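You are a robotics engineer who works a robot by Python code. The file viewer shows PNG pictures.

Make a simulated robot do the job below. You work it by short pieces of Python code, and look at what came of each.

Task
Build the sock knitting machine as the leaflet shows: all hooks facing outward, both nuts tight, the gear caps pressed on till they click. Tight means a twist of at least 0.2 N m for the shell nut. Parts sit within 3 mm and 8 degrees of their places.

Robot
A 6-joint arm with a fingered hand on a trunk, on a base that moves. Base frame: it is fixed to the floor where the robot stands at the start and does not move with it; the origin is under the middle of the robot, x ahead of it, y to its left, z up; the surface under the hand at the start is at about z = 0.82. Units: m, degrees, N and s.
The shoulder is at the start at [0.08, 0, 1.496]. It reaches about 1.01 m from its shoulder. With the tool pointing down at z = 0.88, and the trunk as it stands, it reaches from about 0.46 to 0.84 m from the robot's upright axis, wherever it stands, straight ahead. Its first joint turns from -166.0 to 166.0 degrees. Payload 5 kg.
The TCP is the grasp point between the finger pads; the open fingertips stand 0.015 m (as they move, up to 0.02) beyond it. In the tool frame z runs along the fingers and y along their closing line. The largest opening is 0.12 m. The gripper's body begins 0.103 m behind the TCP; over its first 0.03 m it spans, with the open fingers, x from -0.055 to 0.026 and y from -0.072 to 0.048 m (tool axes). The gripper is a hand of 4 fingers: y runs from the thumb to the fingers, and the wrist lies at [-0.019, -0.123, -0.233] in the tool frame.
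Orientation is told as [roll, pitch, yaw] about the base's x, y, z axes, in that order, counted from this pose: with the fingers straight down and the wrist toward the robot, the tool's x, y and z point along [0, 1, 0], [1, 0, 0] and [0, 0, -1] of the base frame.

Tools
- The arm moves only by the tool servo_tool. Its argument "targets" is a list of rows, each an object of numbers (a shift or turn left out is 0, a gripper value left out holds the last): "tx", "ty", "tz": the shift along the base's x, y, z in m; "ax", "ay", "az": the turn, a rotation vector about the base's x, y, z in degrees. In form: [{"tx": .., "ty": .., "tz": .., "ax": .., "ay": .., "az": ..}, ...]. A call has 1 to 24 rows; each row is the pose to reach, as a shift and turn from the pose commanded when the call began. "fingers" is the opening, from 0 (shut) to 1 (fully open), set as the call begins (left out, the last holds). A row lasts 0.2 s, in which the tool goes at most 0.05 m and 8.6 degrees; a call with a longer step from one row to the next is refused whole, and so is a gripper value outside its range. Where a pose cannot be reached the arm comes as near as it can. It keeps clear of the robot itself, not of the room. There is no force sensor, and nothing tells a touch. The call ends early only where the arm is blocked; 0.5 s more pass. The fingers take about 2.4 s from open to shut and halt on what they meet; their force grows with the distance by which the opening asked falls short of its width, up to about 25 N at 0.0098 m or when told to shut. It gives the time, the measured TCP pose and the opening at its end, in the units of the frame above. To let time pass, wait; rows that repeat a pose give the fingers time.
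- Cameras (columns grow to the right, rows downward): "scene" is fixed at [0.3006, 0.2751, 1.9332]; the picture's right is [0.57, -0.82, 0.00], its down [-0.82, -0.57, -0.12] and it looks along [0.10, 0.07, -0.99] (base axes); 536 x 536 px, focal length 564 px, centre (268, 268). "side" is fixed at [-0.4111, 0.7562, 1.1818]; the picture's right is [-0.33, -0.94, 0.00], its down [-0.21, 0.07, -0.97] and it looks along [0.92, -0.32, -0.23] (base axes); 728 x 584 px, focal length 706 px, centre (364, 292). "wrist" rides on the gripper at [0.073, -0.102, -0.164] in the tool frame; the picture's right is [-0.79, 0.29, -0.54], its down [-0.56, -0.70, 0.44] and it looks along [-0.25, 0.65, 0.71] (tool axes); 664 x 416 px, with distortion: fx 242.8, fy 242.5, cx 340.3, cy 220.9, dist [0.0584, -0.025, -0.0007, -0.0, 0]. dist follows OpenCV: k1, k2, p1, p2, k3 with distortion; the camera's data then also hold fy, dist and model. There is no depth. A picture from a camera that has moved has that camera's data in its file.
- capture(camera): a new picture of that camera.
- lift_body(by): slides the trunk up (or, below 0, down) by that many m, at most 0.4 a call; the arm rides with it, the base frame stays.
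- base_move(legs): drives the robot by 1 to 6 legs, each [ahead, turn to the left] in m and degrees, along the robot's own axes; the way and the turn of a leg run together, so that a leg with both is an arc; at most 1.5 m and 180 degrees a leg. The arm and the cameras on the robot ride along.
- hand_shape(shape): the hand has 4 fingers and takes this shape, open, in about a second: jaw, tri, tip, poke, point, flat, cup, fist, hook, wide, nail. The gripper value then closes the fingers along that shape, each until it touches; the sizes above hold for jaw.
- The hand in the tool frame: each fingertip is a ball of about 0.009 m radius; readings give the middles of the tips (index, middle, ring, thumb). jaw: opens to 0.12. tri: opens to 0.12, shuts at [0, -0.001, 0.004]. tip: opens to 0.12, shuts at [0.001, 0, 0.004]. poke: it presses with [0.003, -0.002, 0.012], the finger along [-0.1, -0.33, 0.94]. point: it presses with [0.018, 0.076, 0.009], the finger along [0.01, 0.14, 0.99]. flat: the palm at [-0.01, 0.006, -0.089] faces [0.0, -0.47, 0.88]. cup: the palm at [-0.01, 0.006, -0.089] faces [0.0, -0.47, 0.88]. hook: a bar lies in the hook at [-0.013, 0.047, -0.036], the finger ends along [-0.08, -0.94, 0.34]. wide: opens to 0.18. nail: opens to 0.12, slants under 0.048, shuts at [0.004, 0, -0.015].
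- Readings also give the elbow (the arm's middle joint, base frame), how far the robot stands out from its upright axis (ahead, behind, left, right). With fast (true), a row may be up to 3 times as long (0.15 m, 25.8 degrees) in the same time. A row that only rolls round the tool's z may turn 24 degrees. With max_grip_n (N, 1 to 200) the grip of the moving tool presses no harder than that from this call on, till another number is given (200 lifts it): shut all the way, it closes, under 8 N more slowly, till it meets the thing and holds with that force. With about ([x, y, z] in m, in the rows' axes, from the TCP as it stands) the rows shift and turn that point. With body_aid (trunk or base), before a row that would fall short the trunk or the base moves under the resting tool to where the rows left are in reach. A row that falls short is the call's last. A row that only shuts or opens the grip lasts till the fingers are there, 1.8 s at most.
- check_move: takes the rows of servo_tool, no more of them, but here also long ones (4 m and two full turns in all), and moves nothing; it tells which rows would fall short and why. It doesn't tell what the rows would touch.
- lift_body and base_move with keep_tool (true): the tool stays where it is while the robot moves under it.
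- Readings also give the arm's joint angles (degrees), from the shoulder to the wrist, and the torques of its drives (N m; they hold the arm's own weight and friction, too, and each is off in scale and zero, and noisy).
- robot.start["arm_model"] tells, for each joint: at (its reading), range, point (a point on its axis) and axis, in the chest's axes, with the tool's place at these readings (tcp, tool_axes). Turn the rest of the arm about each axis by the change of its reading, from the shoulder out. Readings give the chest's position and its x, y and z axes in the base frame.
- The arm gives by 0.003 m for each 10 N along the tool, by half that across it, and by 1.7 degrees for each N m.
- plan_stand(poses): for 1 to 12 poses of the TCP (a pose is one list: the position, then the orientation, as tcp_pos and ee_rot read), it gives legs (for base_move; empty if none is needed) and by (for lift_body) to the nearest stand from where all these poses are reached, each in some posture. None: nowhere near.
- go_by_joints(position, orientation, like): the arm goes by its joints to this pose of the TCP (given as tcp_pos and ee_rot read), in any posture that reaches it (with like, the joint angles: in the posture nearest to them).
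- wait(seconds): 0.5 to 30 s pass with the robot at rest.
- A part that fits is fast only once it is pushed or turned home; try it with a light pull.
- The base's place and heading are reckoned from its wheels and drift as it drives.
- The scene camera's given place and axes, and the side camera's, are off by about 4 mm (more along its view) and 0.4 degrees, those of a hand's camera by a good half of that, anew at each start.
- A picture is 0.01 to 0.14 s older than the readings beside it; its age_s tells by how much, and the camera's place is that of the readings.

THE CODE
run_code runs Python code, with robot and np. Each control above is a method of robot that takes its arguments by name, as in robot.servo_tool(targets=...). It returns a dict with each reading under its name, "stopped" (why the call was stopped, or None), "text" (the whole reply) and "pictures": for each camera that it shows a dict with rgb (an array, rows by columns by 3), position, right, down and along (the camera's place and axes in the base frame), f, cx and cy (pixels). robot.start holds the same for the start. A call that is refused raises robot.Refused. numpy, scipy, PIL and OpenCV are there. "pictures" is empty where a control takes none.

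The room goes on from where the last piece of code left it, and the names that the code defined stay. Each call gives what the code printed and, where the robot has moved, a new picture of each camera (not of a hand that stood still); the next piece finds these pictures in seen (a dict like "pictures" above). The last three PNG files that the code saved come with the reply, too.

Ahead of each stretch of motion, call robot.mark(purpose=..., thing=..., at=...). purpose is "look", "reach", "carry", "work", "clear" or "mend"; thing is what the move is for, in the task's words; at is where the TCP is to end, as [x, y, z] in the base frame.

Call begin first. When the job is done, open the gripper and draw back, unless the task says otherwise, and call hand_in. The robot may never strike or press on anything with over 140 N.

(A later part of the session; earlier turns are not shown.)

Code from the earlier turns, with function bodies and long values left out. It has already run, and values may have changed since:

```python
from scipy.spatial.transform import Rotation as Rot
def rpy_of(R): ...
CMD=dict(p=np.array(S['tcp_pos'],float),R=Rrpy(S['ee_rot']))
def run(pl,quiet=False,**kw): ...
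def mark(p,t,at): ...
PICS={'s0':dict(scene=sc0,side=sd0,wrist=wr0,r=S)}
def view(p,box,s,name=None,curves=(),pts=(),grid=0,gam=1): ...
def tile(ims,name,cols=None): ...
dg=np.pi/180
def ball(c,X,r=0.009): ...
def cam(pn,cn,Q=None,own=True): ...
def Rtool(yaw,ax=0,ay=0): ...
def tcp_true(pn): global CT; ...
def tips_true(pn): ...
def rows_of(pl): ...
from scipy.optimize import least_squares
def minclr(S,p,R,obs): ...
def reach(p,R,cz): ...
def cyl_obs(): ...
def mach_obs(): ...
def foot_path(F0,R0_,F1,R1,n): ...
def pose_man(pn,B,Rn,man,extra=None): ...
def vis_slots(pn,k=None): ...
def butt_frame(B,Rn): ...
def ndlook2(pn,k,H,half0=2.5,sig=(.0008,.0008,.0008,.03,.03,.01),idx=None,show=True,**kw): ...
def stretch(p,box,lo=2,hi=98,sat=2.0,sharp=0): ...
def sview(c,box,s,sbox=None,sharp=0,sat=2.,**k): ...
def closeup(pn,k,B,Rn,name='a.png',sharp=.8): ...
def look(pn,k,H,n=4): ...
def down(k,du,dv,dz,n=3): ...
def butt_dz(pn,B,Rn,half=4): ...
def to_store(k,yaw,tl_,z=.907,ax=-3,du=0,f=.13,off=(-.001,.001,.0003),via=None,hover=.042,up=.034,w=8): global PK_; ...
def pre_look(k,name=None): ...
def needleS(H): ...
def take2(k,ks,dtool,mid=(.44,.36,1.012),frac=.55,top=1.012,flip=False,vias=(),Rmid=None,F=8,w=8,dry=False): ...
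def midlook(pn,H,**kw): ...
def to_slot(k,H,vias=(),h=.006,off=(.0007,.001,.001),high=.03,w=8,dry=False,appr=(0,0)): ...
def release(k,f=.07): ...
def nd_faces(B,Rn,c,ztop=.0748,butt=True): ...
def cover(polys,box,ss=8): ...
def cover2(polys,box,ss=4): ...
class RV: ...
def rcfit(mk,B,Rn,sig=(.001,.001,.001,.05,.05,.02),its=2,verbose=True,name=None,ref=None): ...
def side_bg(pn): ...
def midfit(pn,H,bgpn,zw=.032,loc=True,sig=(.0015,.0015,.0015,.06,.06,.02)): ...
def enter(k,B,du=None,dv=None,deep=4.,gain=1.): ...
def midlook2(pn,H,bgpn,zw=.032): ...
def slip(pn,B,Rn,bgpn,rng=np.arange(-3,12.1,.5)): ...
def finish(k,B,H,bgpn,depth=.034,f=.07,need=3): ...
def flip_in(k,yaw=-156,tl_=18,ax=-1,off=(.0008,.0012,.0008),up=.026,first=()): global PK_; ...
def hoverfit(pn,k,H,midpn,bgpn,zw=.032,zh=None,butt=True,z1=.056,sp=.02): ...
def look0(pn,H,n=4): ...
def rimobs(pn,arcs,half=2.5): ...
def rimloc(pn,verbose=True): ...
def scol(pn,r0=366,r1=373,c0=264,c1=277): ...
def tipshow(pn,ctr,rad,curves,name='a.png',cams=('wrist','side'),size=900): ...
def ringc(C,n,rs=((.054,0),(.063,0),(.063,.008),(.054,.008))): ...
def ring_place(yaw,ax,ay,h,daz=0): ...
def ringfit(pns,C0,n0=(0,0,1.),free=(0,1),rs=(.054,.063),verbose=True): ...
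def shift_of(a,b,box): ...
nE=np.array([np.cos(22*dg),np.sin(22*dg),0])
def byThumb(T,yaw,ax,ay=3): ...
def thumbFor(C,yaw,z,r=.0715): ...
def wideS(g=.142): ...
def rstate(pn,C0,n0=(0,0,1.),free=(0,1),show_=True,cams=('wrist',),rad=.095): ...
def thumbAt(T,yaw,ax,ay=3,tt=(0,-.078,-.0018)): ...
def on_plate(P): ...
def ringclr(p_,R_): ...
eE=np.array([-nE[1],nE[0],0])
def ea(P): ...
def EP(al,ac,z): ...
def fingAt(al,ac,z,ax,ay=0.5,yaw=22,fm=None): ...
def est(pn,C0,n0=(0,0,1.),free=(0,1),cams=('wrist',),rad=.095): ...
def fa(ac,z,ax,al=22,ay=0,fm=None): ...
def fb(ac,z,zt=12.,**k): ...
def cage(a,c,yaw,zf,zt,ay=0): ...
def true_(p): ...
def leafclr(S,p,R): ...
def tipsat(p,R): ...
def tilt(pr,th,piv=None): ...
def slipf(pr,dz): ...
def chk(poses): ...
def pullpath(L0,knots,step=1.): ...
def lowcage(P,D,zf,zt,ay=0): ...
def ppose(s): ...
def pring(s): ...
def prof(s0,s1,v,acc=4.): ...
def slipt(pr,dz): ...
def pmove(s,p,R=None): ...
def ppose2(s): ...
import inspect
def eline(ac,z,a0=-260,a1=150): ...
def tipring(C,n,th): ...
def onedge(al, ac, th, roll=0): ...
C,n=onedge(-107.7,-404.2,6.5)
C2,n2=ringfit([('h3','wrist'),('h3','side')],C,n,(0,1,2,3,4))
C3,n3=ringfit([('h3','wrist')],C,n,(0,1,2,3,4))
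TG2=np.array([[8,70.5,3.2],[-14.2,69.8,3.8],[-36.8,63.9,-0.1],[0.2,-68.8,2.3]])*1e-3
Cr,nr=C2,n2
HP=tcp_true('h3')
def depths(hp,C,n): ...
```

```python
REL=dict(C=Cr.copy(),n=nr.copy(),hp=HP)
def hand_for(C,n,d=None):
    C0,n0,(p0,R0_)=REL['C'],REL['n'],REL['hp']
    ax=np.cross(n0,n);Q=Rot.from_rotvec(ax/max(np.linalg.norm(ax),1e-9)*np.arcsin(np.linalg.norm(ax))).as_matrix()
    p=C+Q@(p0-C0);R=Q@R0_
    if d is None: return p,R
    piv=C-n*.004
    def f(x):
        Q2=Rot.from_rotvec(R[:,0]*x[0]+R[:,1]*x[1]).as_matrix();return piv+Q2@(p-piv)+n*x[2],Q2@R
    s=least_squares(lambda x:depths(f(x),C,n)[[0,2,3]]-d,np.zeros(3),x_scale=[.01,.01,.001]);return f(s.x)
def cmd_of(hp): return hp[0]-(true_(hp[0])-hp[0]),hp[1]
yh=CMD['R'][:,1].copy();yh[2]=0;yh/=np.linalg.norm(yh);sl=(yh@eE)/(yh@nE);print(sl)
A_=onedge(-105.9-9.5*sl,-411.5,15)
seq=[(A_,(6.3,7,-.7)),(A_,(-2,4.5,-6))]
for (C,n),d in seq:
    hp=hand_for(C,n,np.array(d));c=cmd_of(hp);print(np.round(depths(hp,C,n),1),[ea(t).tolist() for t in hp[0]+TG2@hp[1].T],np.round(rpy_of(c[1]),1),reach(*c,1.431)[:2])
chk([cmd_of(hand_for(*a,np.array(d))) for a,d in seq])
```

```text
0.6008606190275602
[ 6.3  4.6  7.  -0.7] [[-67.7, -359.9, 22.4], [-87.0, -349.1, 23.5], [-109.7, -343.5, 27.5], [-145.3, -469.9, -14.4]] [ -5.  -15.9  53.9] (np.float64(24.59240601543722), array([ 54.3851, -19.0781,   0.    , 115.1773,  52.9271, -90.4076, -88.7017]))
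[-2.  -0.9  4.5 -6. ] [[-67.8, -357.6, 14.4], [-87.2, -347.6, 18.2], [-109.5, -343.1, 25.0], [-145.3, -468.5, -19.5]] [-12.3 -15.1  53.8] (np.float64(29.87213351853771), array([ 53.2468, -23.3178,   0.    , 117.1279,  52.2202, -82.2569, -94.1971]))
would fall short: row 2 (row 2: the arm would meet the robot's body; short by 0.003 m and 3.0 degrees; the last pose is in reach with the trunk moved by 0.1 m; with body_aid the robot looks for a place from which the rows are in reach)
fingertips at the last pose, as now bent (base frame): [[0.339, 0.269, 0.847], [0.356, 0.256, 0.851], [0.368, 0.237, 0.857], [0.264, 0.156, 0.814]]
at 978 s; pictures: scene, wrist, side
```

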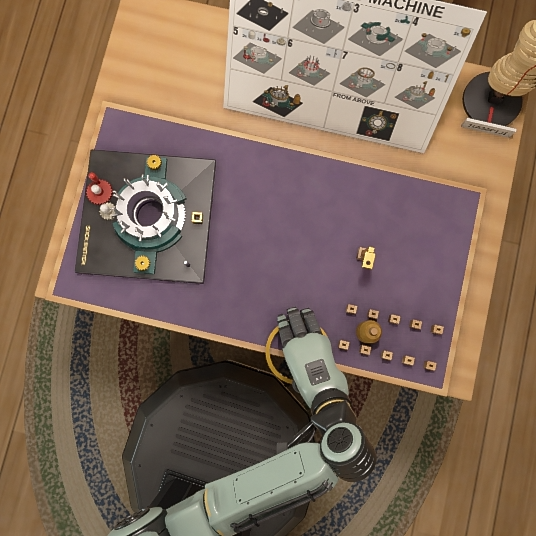

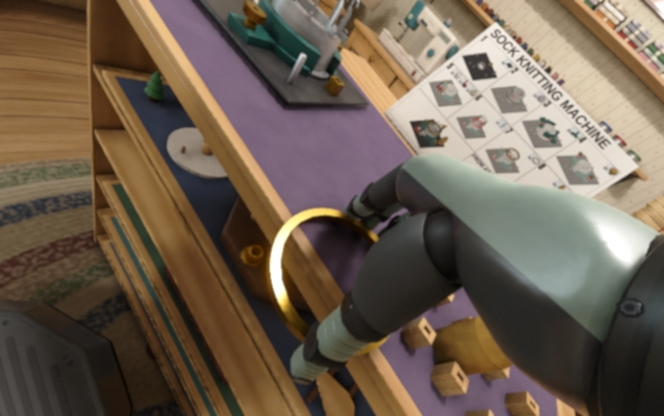

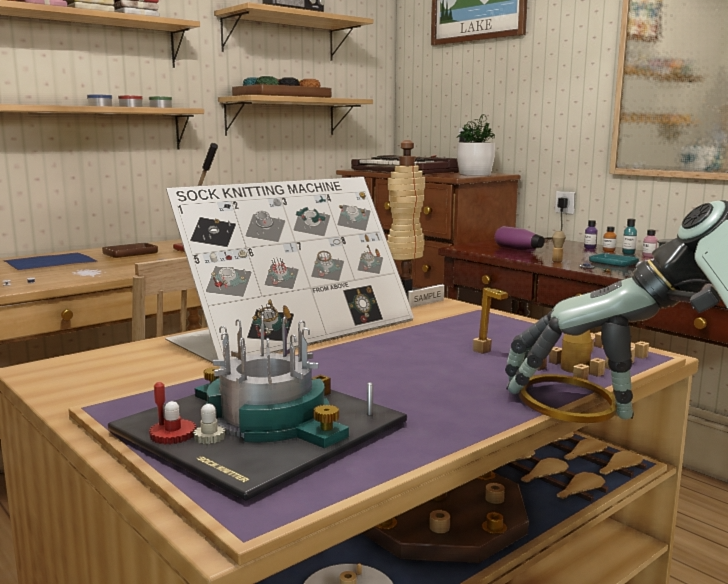

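```python
def yawed(hp,C,n,dy):
    Q=Rot.from_rotvec(n*dy*dg).as_matrix();return C+Q@(hp[0]-C),Q@hp[1]
def ok(poses):
    r=robot.check_move(targets=rows_of(poses));return r['text'].split('\n')[0][:150]
for dy in(0,5,10):
  for th in(13,15):
    A_=onedge(-112,-411.5,th);L=[cmd_of(yawed(hand_for(*A_,np.array(d)),*A_,dy)) for d in((6.3,7,-.7),(-2,4.5,-6),(-2,3,-16))]
    print(dy,th,[np.round(reach(*c,1.431)[1][1]) for c in L],[tipsat(*c)[0][2] for c in L],ok(L))
```

```text
0 13 [np.float64(-19.0), np.float64(-23.0), np.float64(-22.0)] [19.2, 11.2, 11.0] would fall short: row 2 (row 2: the arm would meet the robot's body; short by 0.003 m and 3.0 degrees; another posture of the arm reaches the last pos
0 15 [np.float64(-19.0), np.float64(-23.0), np.float64(-22.0)] [21.3, 13.4, 13.2] every row is in reach
5 13 [np.float64(-17.0), np.float64(-21.0), np.float64(-20.0)] [18.3, 10.3, 10.1] every row is in reach
5 15 [np.float64(-17.0), np.float64(-22.0), np.float64(-20.0)] [20.3, 12.4, 12.2] every row is in reach
10 13 [np.float64(-15.0), np.float64(-19.0), np.float64(-18.0)] [17.3, 9.3, 9.2] every row is in reach
10 15 [np.float64(-16.0), np.float64(-20.0), np.float64(-18.0)] [19.2, 11.3, 11.1] every row is in reach
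at 978 s; pictures: scene, wrist, side
```

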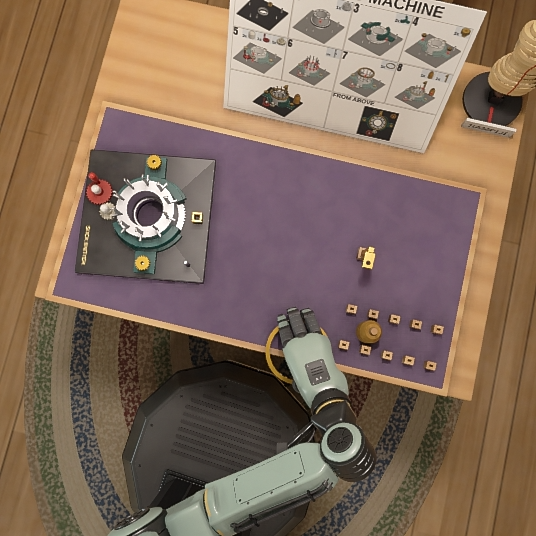

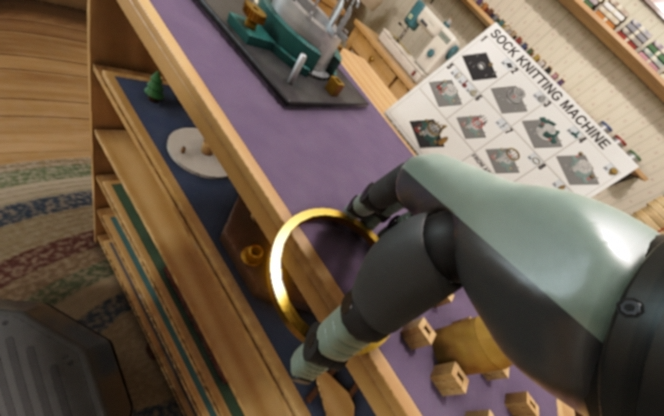

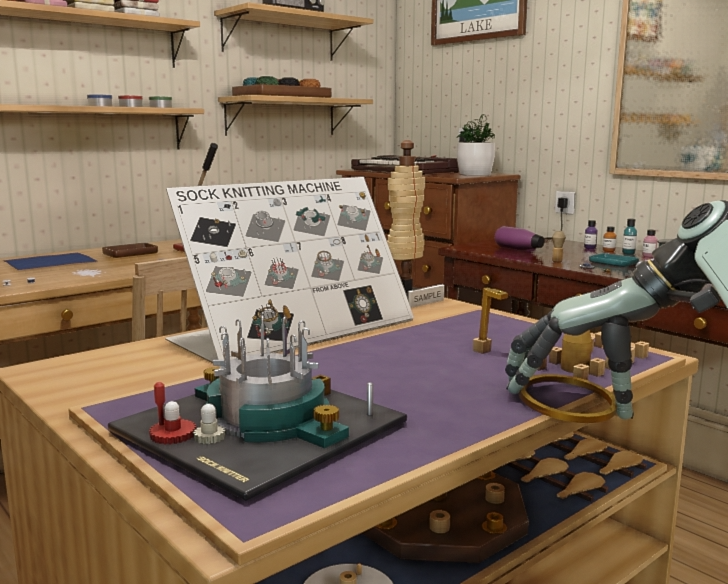

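```python
D0=depths(HP,Cr,nr)[[0,2,3]]
def hpose(al,ac,th,dy,d):
    A=onedge(al,ac,th);return cmd_of(yawed(hand_for(*A,np.array(d,float)),*A,dy))
ST=np.r_[-105.9,-402.0,6.1,0,D0-2.8]
c=hpose(*ST[:4],ST[4:]);print((c[0]-CMD['p'])*1e3,np.degrees(Rot.from_matrix(c[1]@CMD['R'].T).as_rotvec()))
def hgo(S1,N):
    global ST
    u=np.arange(1,N+1)/N;u=u*u*(3-2*u)*.6+u*.4
    pl=[hpose(*(ST+(S1-ST)*x)[:4],(ST+(S1-ST)*x)[4:]) for x in u];mark('mend','brass ring',pl[-1][0]);run(pl);ST=np.array(S1,float)
hgo(np.r_[-111.5,-411,16,4,D0-1.6],8)
Cr,nr=est('h4',*onedge(*ST[:3]),free=(0,1,2,3,4),cams=('wrist','side'))
```

```text
[-0.1497  0.5675  0.2279] [-0.5059  0.0763 -0.0934]
t 980.2 tcp [0.3018, 0.2083, 0.8404] [-6.2, -15.9, 57.9] err mm [-1.4 -1.5  0.4] deg [-0.06  0.37 -0.23] w 0.116 stop None
   q [54.3, -17.7, 0.0, 114.2, 53.3, -92.8, -91.4] tq [0.36, 3.64, 1.04, 9.81, 1.0, 0.42, -0.01] chest [-0.0785, 0.1864, 1.4311]
ring 63 [-0.33  1.92 -0.66 -0.57  0.59] wider -0.16 med 0.14
C [0.3051 0.2095 0.843 ] [-109.6 -410.6   10. ] tilt(al,ac) [  0.3 -15.1] 
 tips r [67.7 67.7 68.9 72.1] over underside [ 8.3  5.1  7.4 -1.4] 
 [[-63.4, -362.9, 23.0], [-83.6, -349.5, 23.4], [-103.9, -344.2, 27.4], [-148.4, -466.8, -14.9]]
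[[9.2, 70.8, 2.7], [-14.9, 70.0, 4.6], [-35.0, 63.8, 0.9], [1.0, -68.5, 3.1]]
 t 980.2 yaw 58 F [-1.  -2.4  1. ] Tz -0.17 w 0.116 [[9.2, 70.8, 2.7], [1.0, -68.5, 3.1]] err [ 0.3 -1.8 -0.9]
at 980 s; pictures: scene, wrist, side, a.png
```

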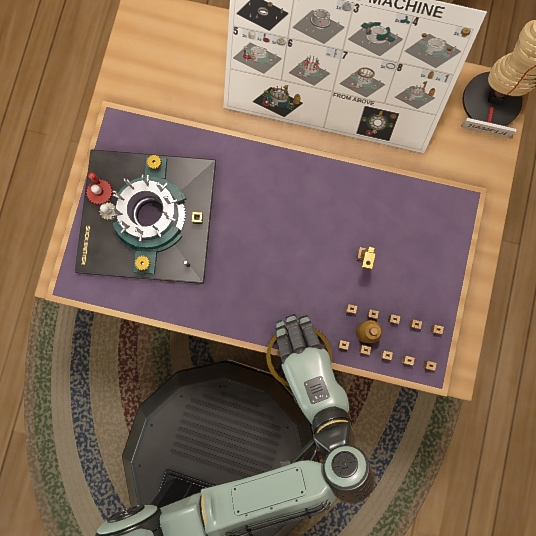

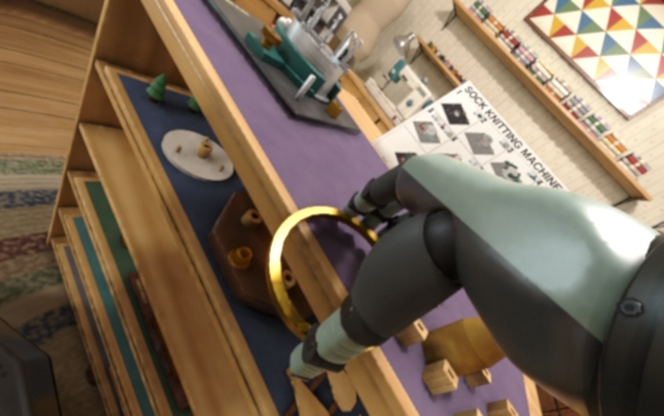

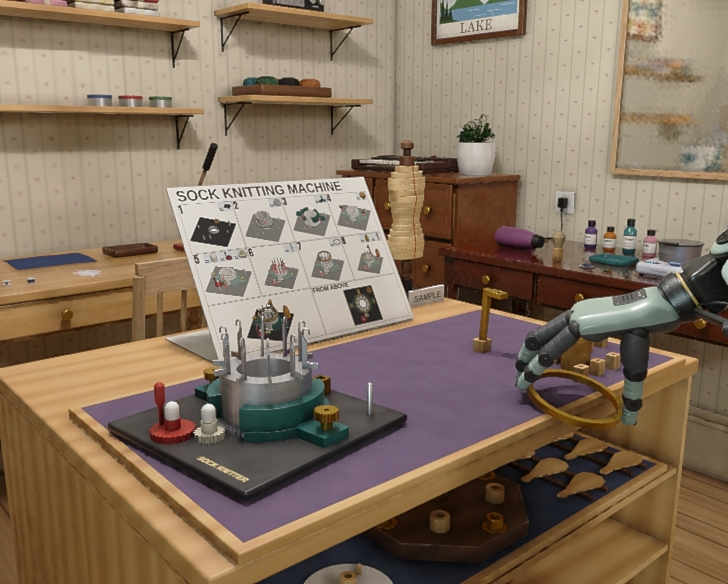

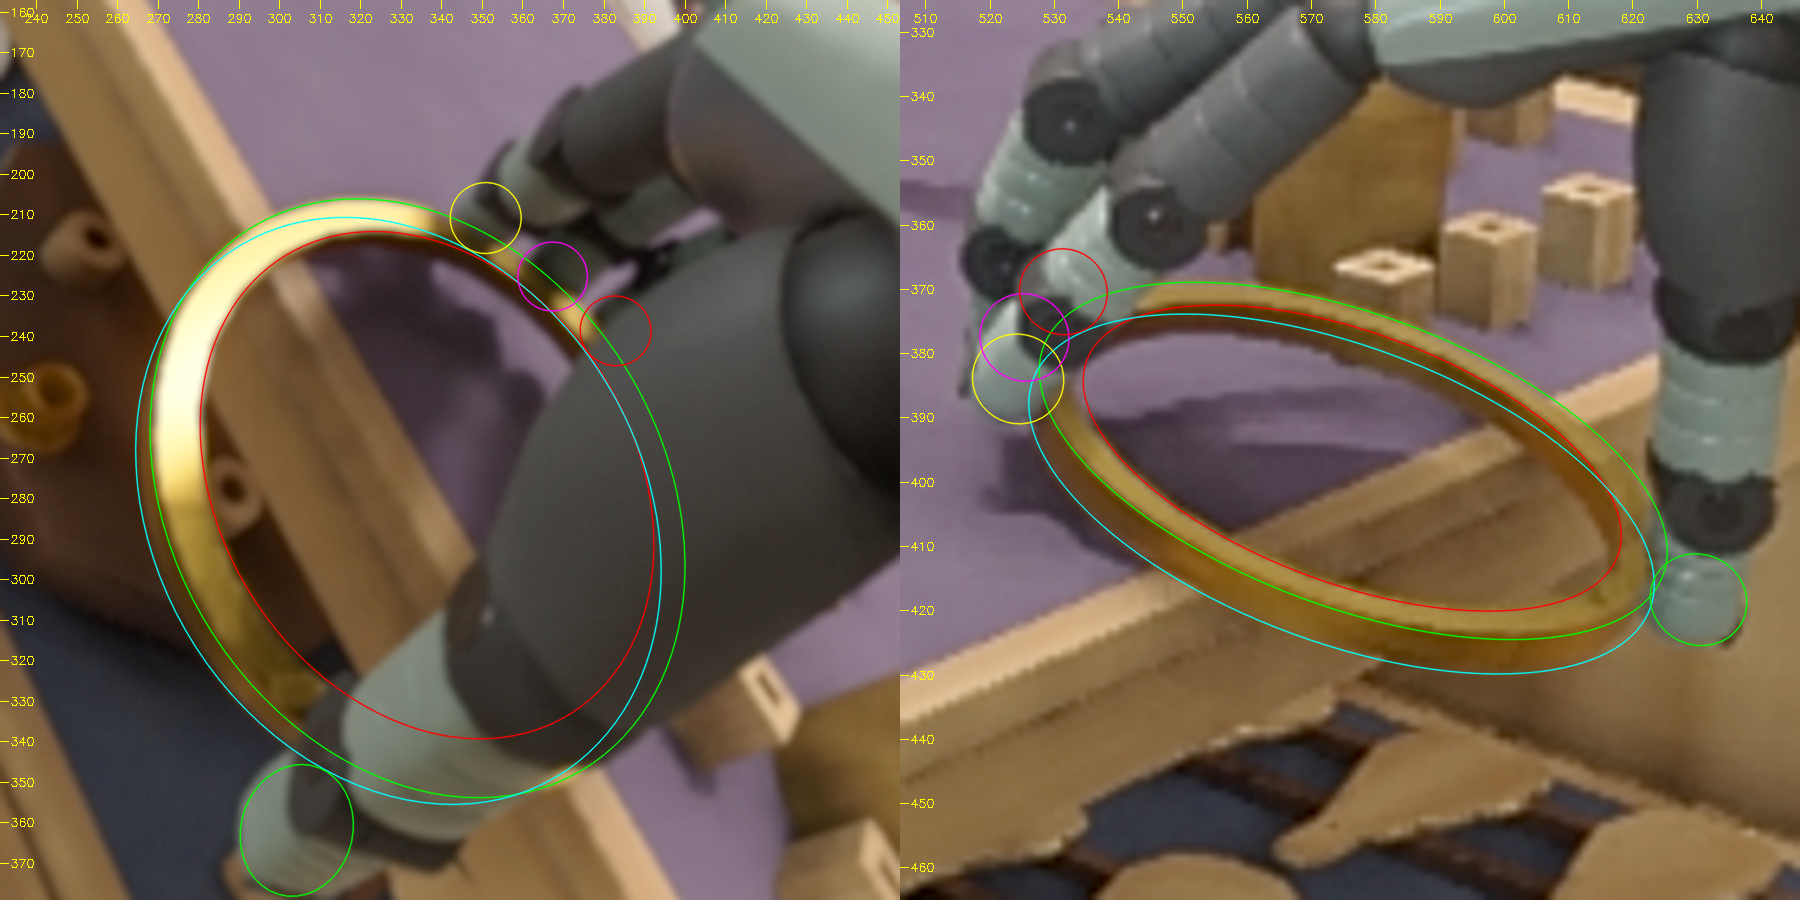

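```python
S1=np.r_[-111.5,-411,16,4,3.0,2.5,-15.5]
c=hpose(*S1[:4],S1[4:]);print(tipsat(*c),ok([c]))
hgo(S1,7)
Cr,nr=est('h5',*onedge(*ST[:3]),free=(0,1,2,3,4),cams=('wrist','side'))
```

```text
[[-65.7, -363.0, 18.3], [-83.7, -350.5, 19.6], [-104.8, -344.0, 23.9], [-149.7, -463.0, -28.9]] every row is in reach
t 982.1 tcp [0.3031, 0.2095, 0.8348] [-5.8, -20.5, 58.4] err mm [-2.2 -1.1  3.1] deg [-0.26  0.24 -0.32] w 0.1227 stop None
   q [57.2, -16.8, 0.0, 110.1, 57.8, -94.1, -95.1] tq [-0.87, 1.72, 1.25, 5.97, -0.1, 0.26, 0.08] chest [-0.0804, 0.1863, 1.4309]
ring 58 [-1.92  2.29 -0.2  -0.02 -0.73] wider -0.42 med 0.17
C [0.3035 0.2099 0.8434] [-108.7 -411.9   10.4] tilt(al,ac) [  0.3 -16.4] 
 tips r [68.7 68.8 70.5 71.3] over underside [  6.5   2.7   3.5 -10.7] 
 [[-62.2, -362.9, 23.3], [-81.3, -349.9, 23.3], [-102.5, -343.4, 26.2], [-147.9, -463.7, -24.4]]
[[8.8, 71.8, 1.6], [-14.2, 71.0, 3.6], [-35.6, 65.2, 0.4], [-0.5, -68.5, 1.0]]
 t 982.1 yaw 58 F [ 1.  -1.8 11.5] Tz -0.47 w 0.1227 [[8.8, 71.8, 1.6], [-0.5, -68.5, 1.0]] err [ 1.  -0.8 -3.7]
at 982 s; pictures: scene, wrist, side, a.png
```

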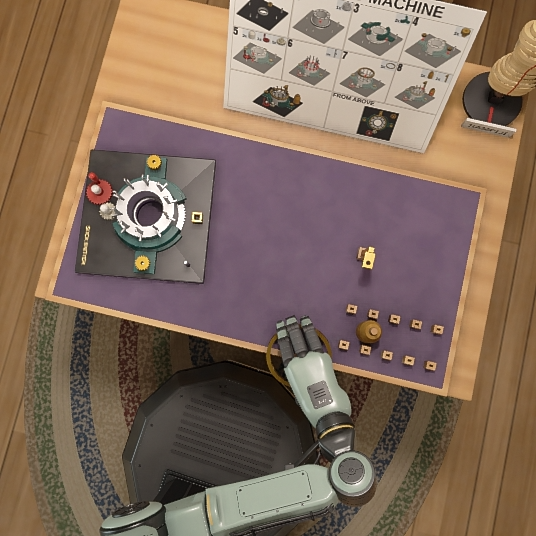

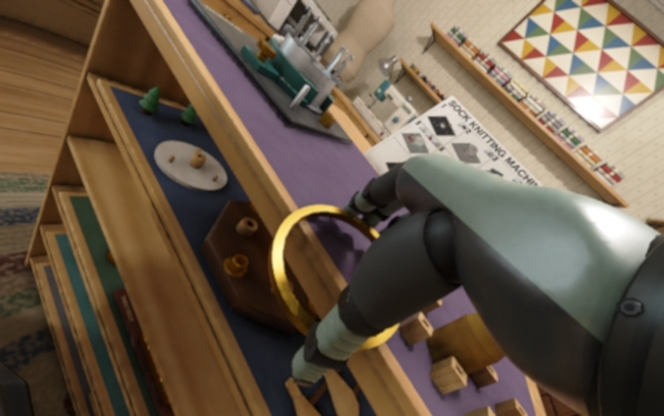

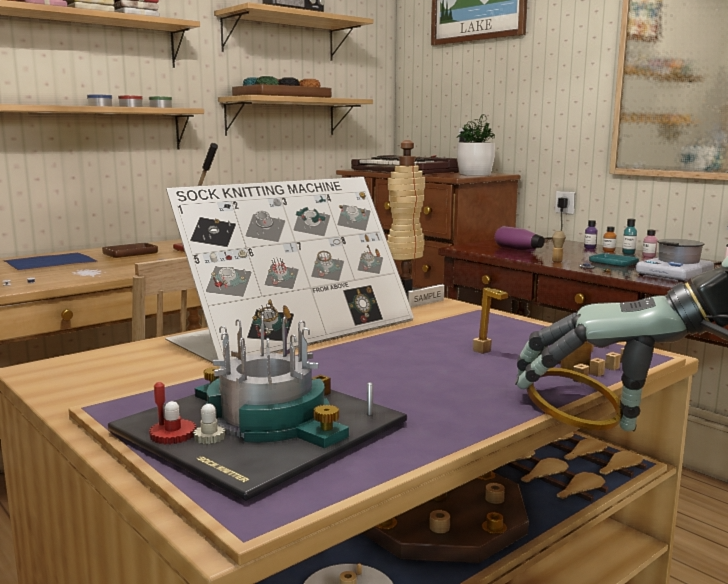

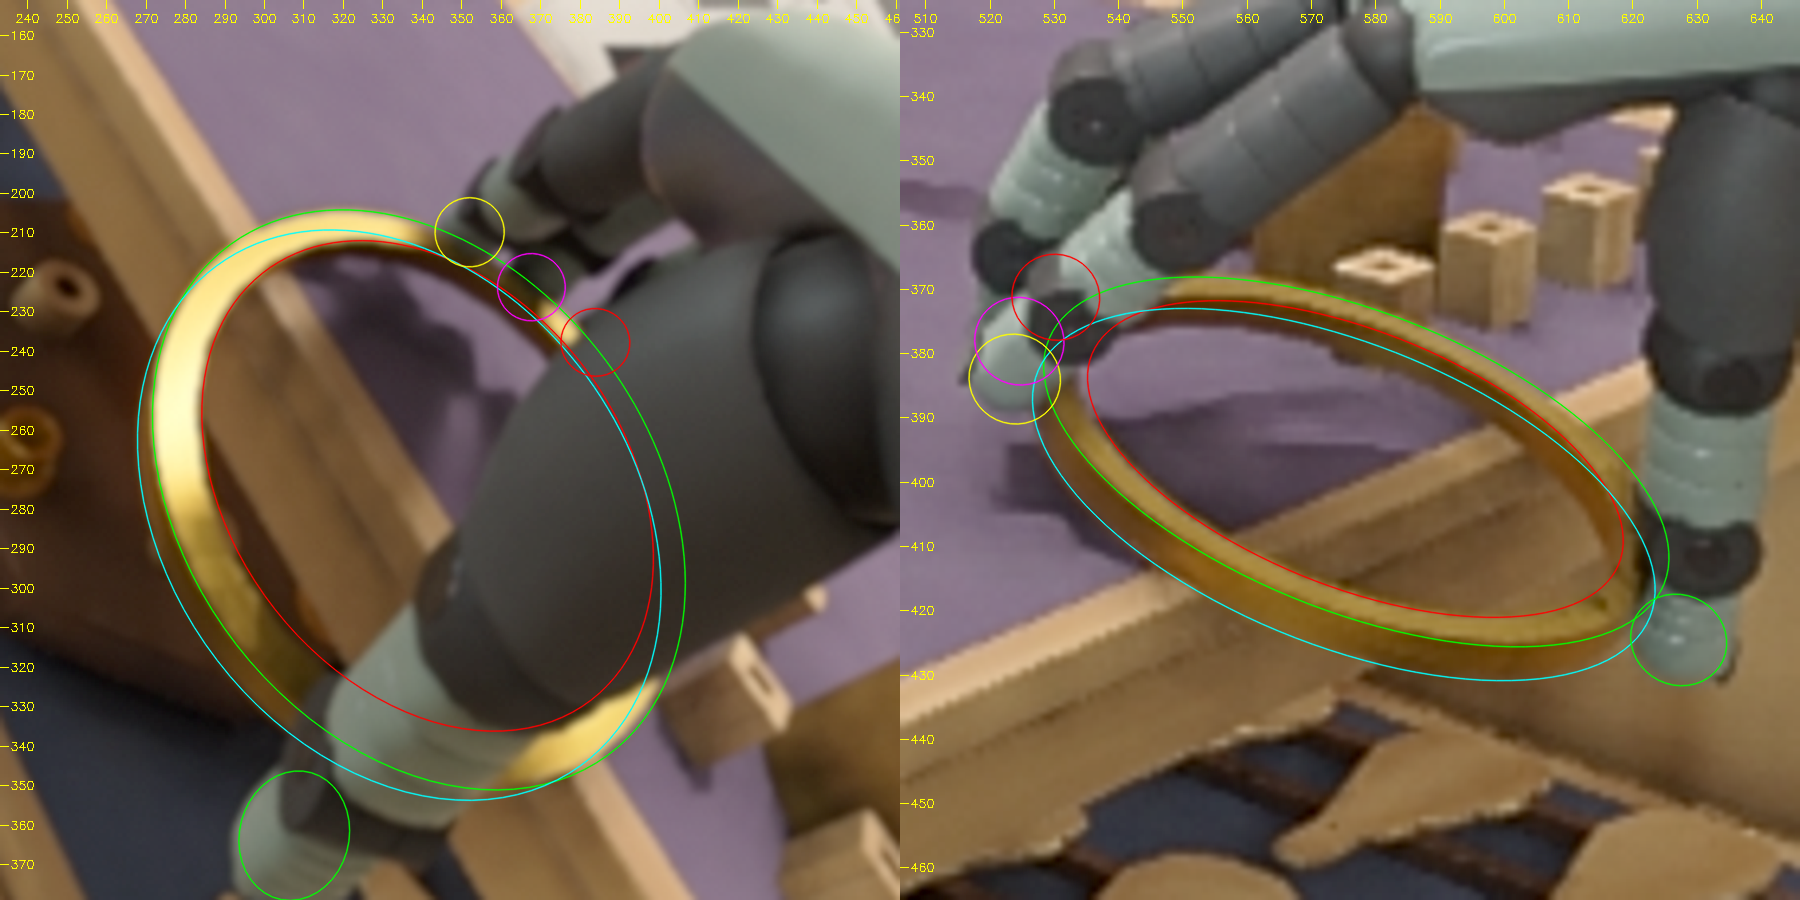

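```python
HP=tcp_true('h5');REL=dict(C=Cr.copy(),n=nr.copy(),hp=HP)
def fring(al,ac,z,th):
    return EP(al,ac,z),Rot.from_rotvec(-eE*th*dg).apply([0,0,1.])
c0=cmd_of(HP);dC=CMD['p']-c0[0];dR=Rot.from_matrix(CMD['R']@c0[1].T).as_rotvec();print(dC*1e3,np.degrees(dR))
a0=np.r_[ea(Cr),16.4];a1=np.r_[-97,-394,15.5,4.]
pl=[]
for u,v,k in zip((.0,.1,.25,.45,.65,.82,.94,1),(0,0,.08,.25,.5,.75,.92,1),(.55,.15,0,0,0,0,0,0)):
    a=a0+(a1-a0)*np.array([v,v,min(1,u*1.5),u]);c=cmd_of(hand_for(*fring(*a)));pl.append((c[0]+k*dC,Rot.from_rotvec(k*dR).as_matrix()@c[1]))
for c in pl: print(tipsat(*c)[1::2])
print(ok(pl))
mark('mend','brass ring',pl[-1][0]);run(pl)
Cr,nr=est('h6',*fring(*a1),free=(0,1,2,3,4),cams=('wrist','side'))
```

```text
[ 1.7274 -0.7652 -2.3383] [ 0.2543 -0.2983  0.3272]
[[-83.2, -351.0, 20.3], [-149.0, -463.9, -27.6]]
[[-82.8, -351.2, 20.5], [-148.3, -465.3, -24.6]]
[[-81.7, -349.6, 20.0], [-147.1, -465.3, -21.3]]
[[-79.7, -346.3, 18.9], [-145.1, -463.6, -17.4]]
[[-76.8, -341.6, 17.7], [-142.2, -460.5, -13.4]]
[[-73.9, -337.1, 15.6], [-139.3, -457.0, -11.1]]
[[-71.9, -334.1, 14.0], [-137.3, -454.6, -9.6]]
[[-71.0, -332.7, 13.2], [-136.4, -453.5, -8.8]]
every row is in reach
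t 984.1 tcp [0.313, 0.2264, 0.8413] [2.0, -10.9, 56.0] err mm [-0.8 -1.7  1.8] deg [ 0.47 -0.42 -0.32] w 0.1114 stop None
   q [46.1, -13.8, 0.0, 113.5, 47.9, -94.2, -78.0] tq [-0.79, 3.77, 0.86, 7.54, 1.31, 0.12, 0.16] chest [-0.08, 0.1859, 1.4309]
ring 41 [ 5.55  5.37 -2.54 -6.87  5.84] wider 0.04 med 0.09
C [0.3213 0.2328 0.846 ] [ -94.1 -386.8   13. ] tilt(al,ac) [4.2 4. ] 
 tips r [53.6 56.1 60.2 68.9] over underside [ 15.6  15.5  17.9 -20.3] 
 [[-56.2, -348.2, 15.2], [-72.5, -334.6, 15.2], [-92.0, -326.1, 18.5], [-129.8, -448.6, -8.6]]
[[6.7, 64.2, 5.1], [-14.4, 66.4, 4.7], [-35.2, 63.2, 0.0], [1.9, -62.4, 4.8]]
 t 984.1 yaw 56 F [0.4 1.8 6.3] Tz -0.22 w 0.1114 [[6.7, 64.2, 5.1], [1.9, -62.4, 4.8]] err [-0.2 -1.5 -2.1]
at 984 s; pictures: scene, wrist, side, a.png
```

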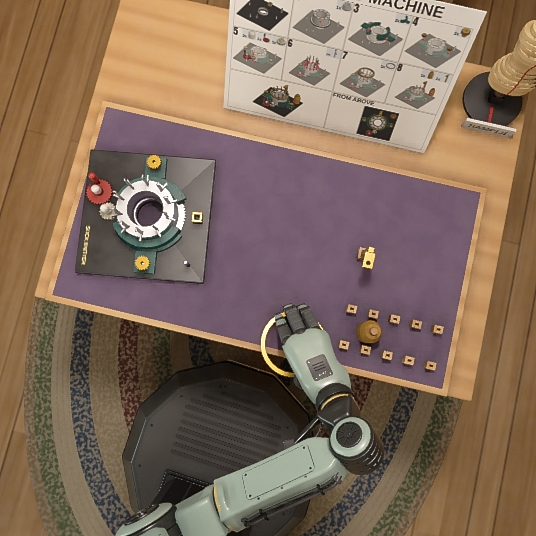

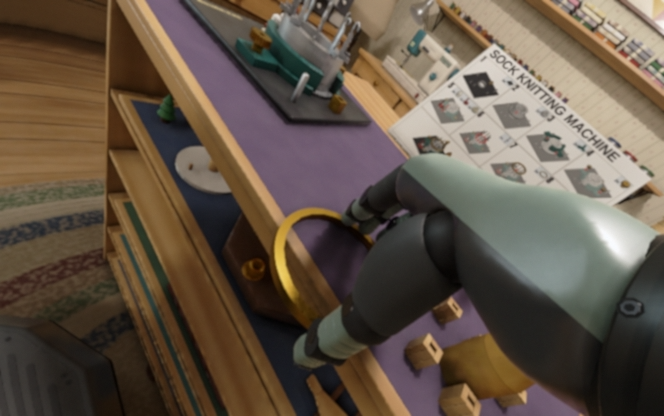

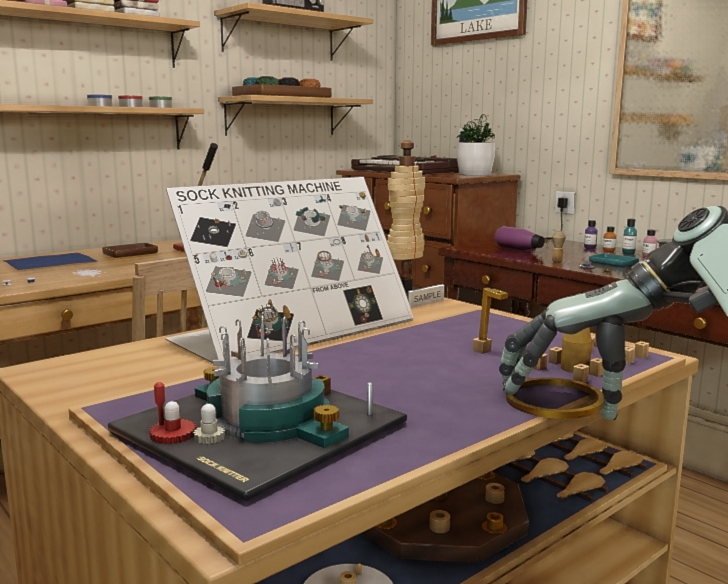

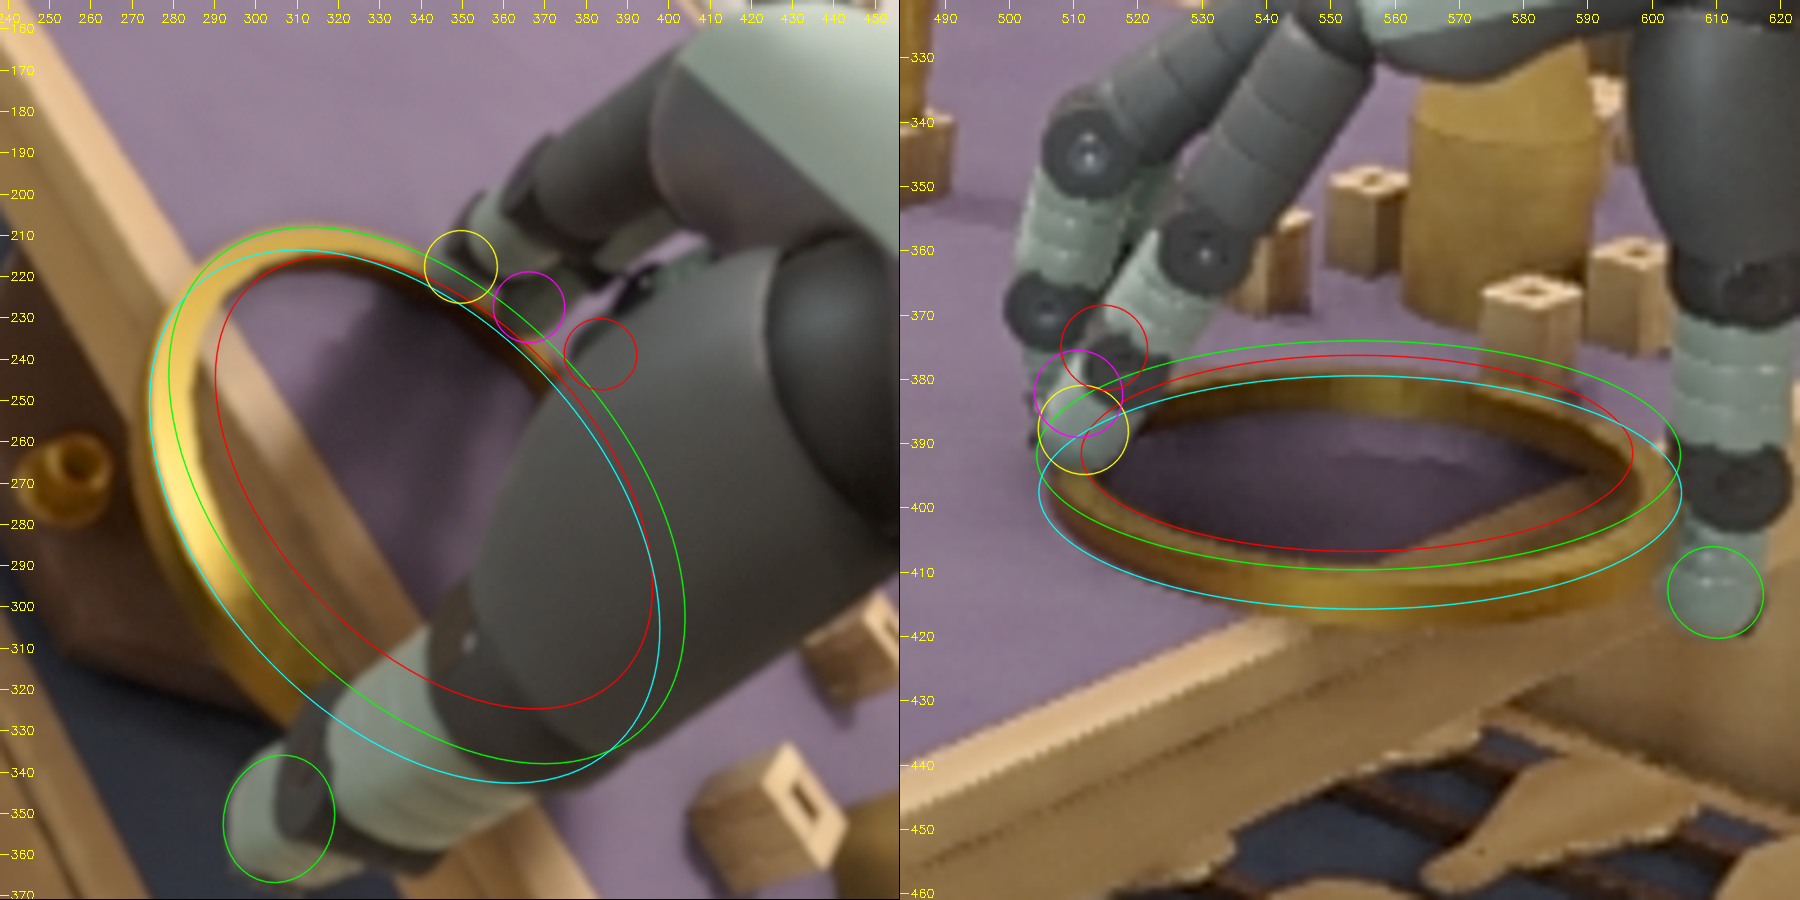

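```python
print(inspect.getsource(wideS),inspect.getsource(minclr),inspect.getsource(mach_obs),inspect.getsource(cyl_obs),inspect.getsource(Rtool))
Cr,nr=est('h6b',EP(-97,-390,8),(0,0,1.),free=(0,1),cams=('wrist','side'))
c=cam('h6b','scene');view(c,(240,280,360,400),8,'b.png',curves=[eline(-419,0)]+ringc(Cr,nr)[:2]+[ball(c,t) for t in tips_true('h6b')],grid=20,gam=.7);
```

```text
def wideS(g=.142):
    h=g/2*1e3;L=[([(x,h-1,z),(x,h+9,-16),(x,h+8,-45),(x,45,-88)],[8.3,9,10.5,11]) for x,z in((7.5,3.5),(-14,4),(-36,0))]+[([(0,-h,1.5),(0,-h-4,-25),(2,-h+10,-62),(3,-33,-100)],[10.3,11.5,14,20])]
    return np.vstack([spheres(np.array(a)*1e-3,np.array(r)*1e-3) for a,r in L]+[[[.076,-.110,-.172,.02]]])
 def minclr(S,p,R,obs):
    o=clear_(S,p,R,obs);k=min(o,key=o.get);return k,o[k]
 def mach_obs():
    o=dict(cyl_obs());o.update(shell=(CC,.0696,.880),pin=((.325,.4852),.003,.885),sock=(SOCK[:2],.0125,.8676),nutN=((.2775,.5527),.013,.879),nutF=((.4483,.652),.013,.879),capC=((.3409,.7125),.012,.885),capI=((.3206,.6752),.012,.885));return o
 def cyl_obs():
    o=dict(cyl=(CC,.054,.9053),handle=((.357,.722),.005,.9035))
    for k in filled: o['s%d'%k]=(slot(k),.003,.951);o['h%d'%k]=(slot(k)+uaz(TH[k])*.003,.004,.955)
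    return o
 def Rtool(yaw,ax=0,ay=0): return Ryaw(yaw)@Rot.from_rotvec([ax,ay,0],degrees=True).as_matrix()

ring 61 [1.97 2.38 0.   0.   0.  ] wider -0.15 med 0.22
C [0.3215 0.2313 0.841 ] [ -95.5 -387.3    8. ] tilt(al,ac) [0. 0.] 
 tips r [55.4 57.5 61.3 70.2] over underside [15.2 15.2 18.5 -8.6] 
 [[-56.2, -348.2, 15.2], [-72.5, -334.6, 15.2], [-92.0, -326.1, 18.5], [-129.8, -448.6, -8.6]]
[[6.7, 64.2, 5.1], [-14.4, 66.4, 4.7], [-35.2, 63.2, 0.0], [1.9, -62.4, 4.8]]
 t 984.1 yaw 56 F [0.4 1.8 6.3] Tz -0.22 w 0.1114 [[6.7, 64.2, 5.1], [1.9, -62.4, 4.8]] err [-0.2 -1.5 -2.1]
at 984 s; pictures: a.png, b.png
```

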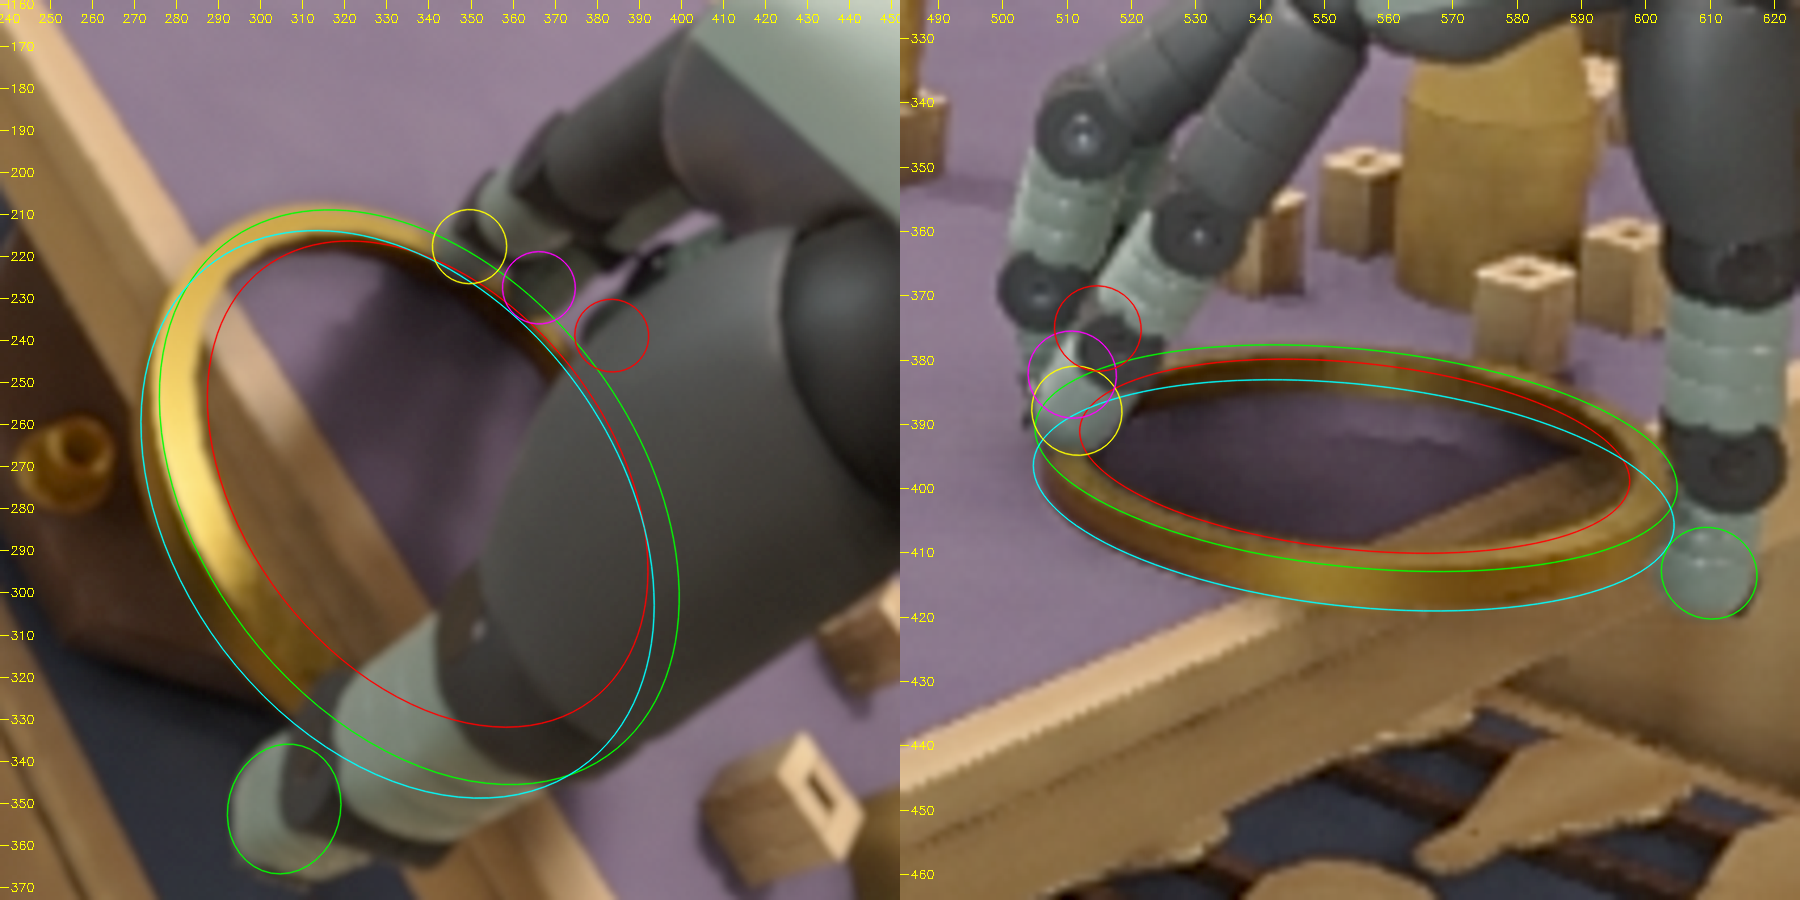

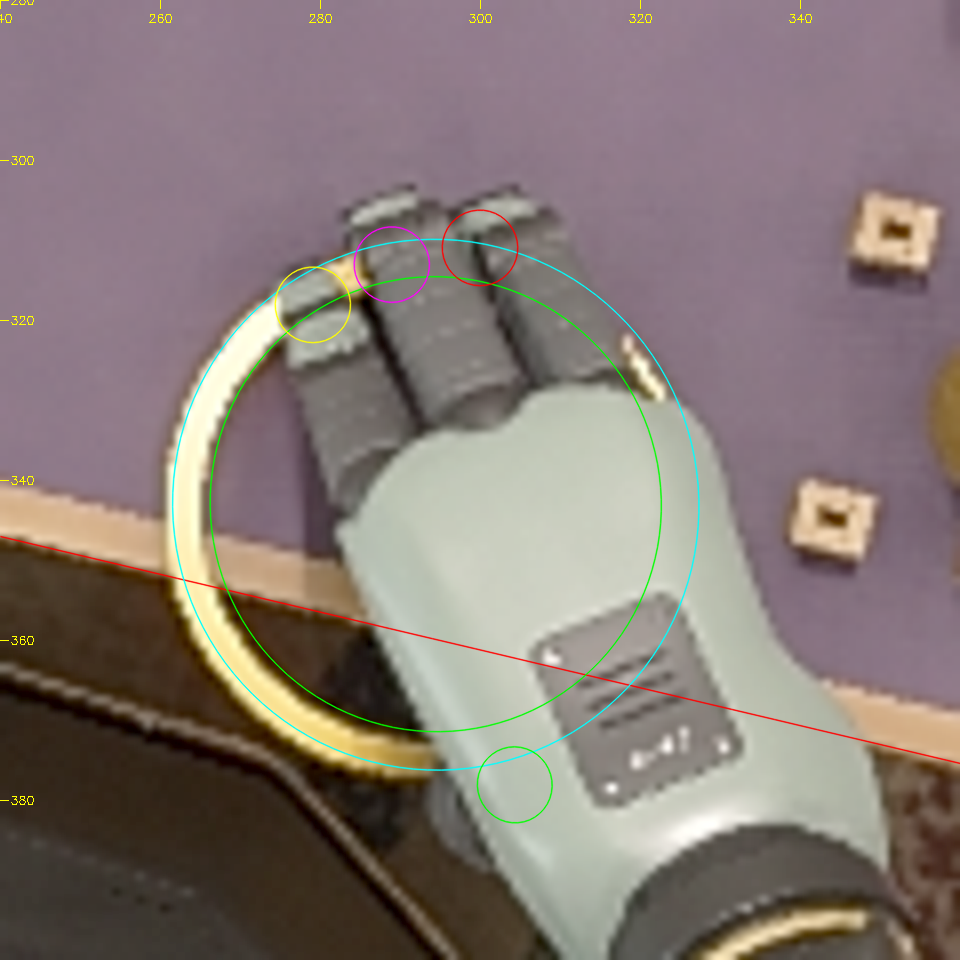

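```python
def chain(p0,segs):
    P=[np.array(p0,float)]
    for L,a in segs: P.append(P[-1]+L*np.array([0,np.sin(a*dg),-np.cos(a*dg)]))
    return np.array(P)
def digits(g=142,T=None,tl=8):
    h=g/2;T=np.array([[8,h,3.3],[-14.2,h,4],[-36.2,h,0],[0,-h,2.3]]) if T is None else np.array(T)*1e3
    return [(chain(T[0],[(17,-22),(28,-25),(45,-30)]),[8.3,8.8,10,11.5]),(chain(T[1],[(17,34),(32,-4),(48,-39)]),[8.3,8.8,10.3,11.5]),(chain(T[2],[(17,32),(29,-4),(45,-39)]),[8.3,8.8,10.3,11.5]),(chain(T[3],[(20,tl),(36,8),(45,10)]),[10,11.3,13,19])]
def digS(g=142,T=None,tl=8,step=1.5):
    out=[]
    for P,r in digits(g,T,tl):
        s=np.r_[0,np.cumsum(np.linalg.norm(np.diff(P,axis=0),axis=1))];u=np.arange(0,s[-1],step)
        out.append(np.c_[np.stack([np.interp(u,s,P[:,k]) for k in range(3)],1),np.interp(u,s,r)]*1e-3)
    return out
def ringclr(hp,C,n,g=142,T=None):
    o=[]
    for S in digS(g,T):
        d=hp[0]+S[:,:3]@hp[1].T-C;h=d@n;r=np.linalg.norm(d-h[:,None]*n,axis=1)
        dr=np.maximum(np.maximum(r-.0626,.054-r),0);dh=np.where(h>0,h,np.where(h<-.008,h+.008,0));D=np.hypot(dr,dh)-S[:,3];k=D.argmin();o.append((round(D[k]*1e3,1),round(np.degrees(np.arctan2(-dh[k],dr[k])))))
    return o
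def digcurves(c,hp,T):
    cur=[]
    for P,r in digits(T=T):
        W=hp[0]+P*1e-3@hp[1].T
        for q,rr in zip(W,r):
            v=q-c['position'];a=np.cross(v,[0,0,1.]);a/=np.linalg.norm(a);b=np.cross(v,a);b/=np.linalg.norm(b);t=np.linspace(0,2*np.pi,30)[:,None];cur.append(q+rr*1e-3*(np.cos(t)*a+np.sin(t)*b))
        cur.append(W)
    return cur
ims=[]
for pn in('h2','h4'):
    c=cam(pn,'side');ims.append(view(c,(500,300,660,440),6.2,gam=.7,curves=digcurves(c,tcp_true(pn),PICS[pn]['r']['fingertips'])))
tile(ims,'a.png')
for pn,rg in(('h3',(C2,n2)),('h5',(REL['C'],REL['n']))): print(pn,ringclr(tcp_true(pn),*rg,T=PICS[pn]['r']['fingertips']))
```

```text
h3 [(np.float64(-1.9), -21), (np.float64(-2.1), 0), (np.float64(-0.8), 0), (np.float64(-2.1), -13)]
h5 [(np.float64(-3.9), -31), (np.float64(-2.1), 0), (np.float64(-0.4), 0), (np.float64(-2.9), -5)]
at 984 s; pictures: a.png
```

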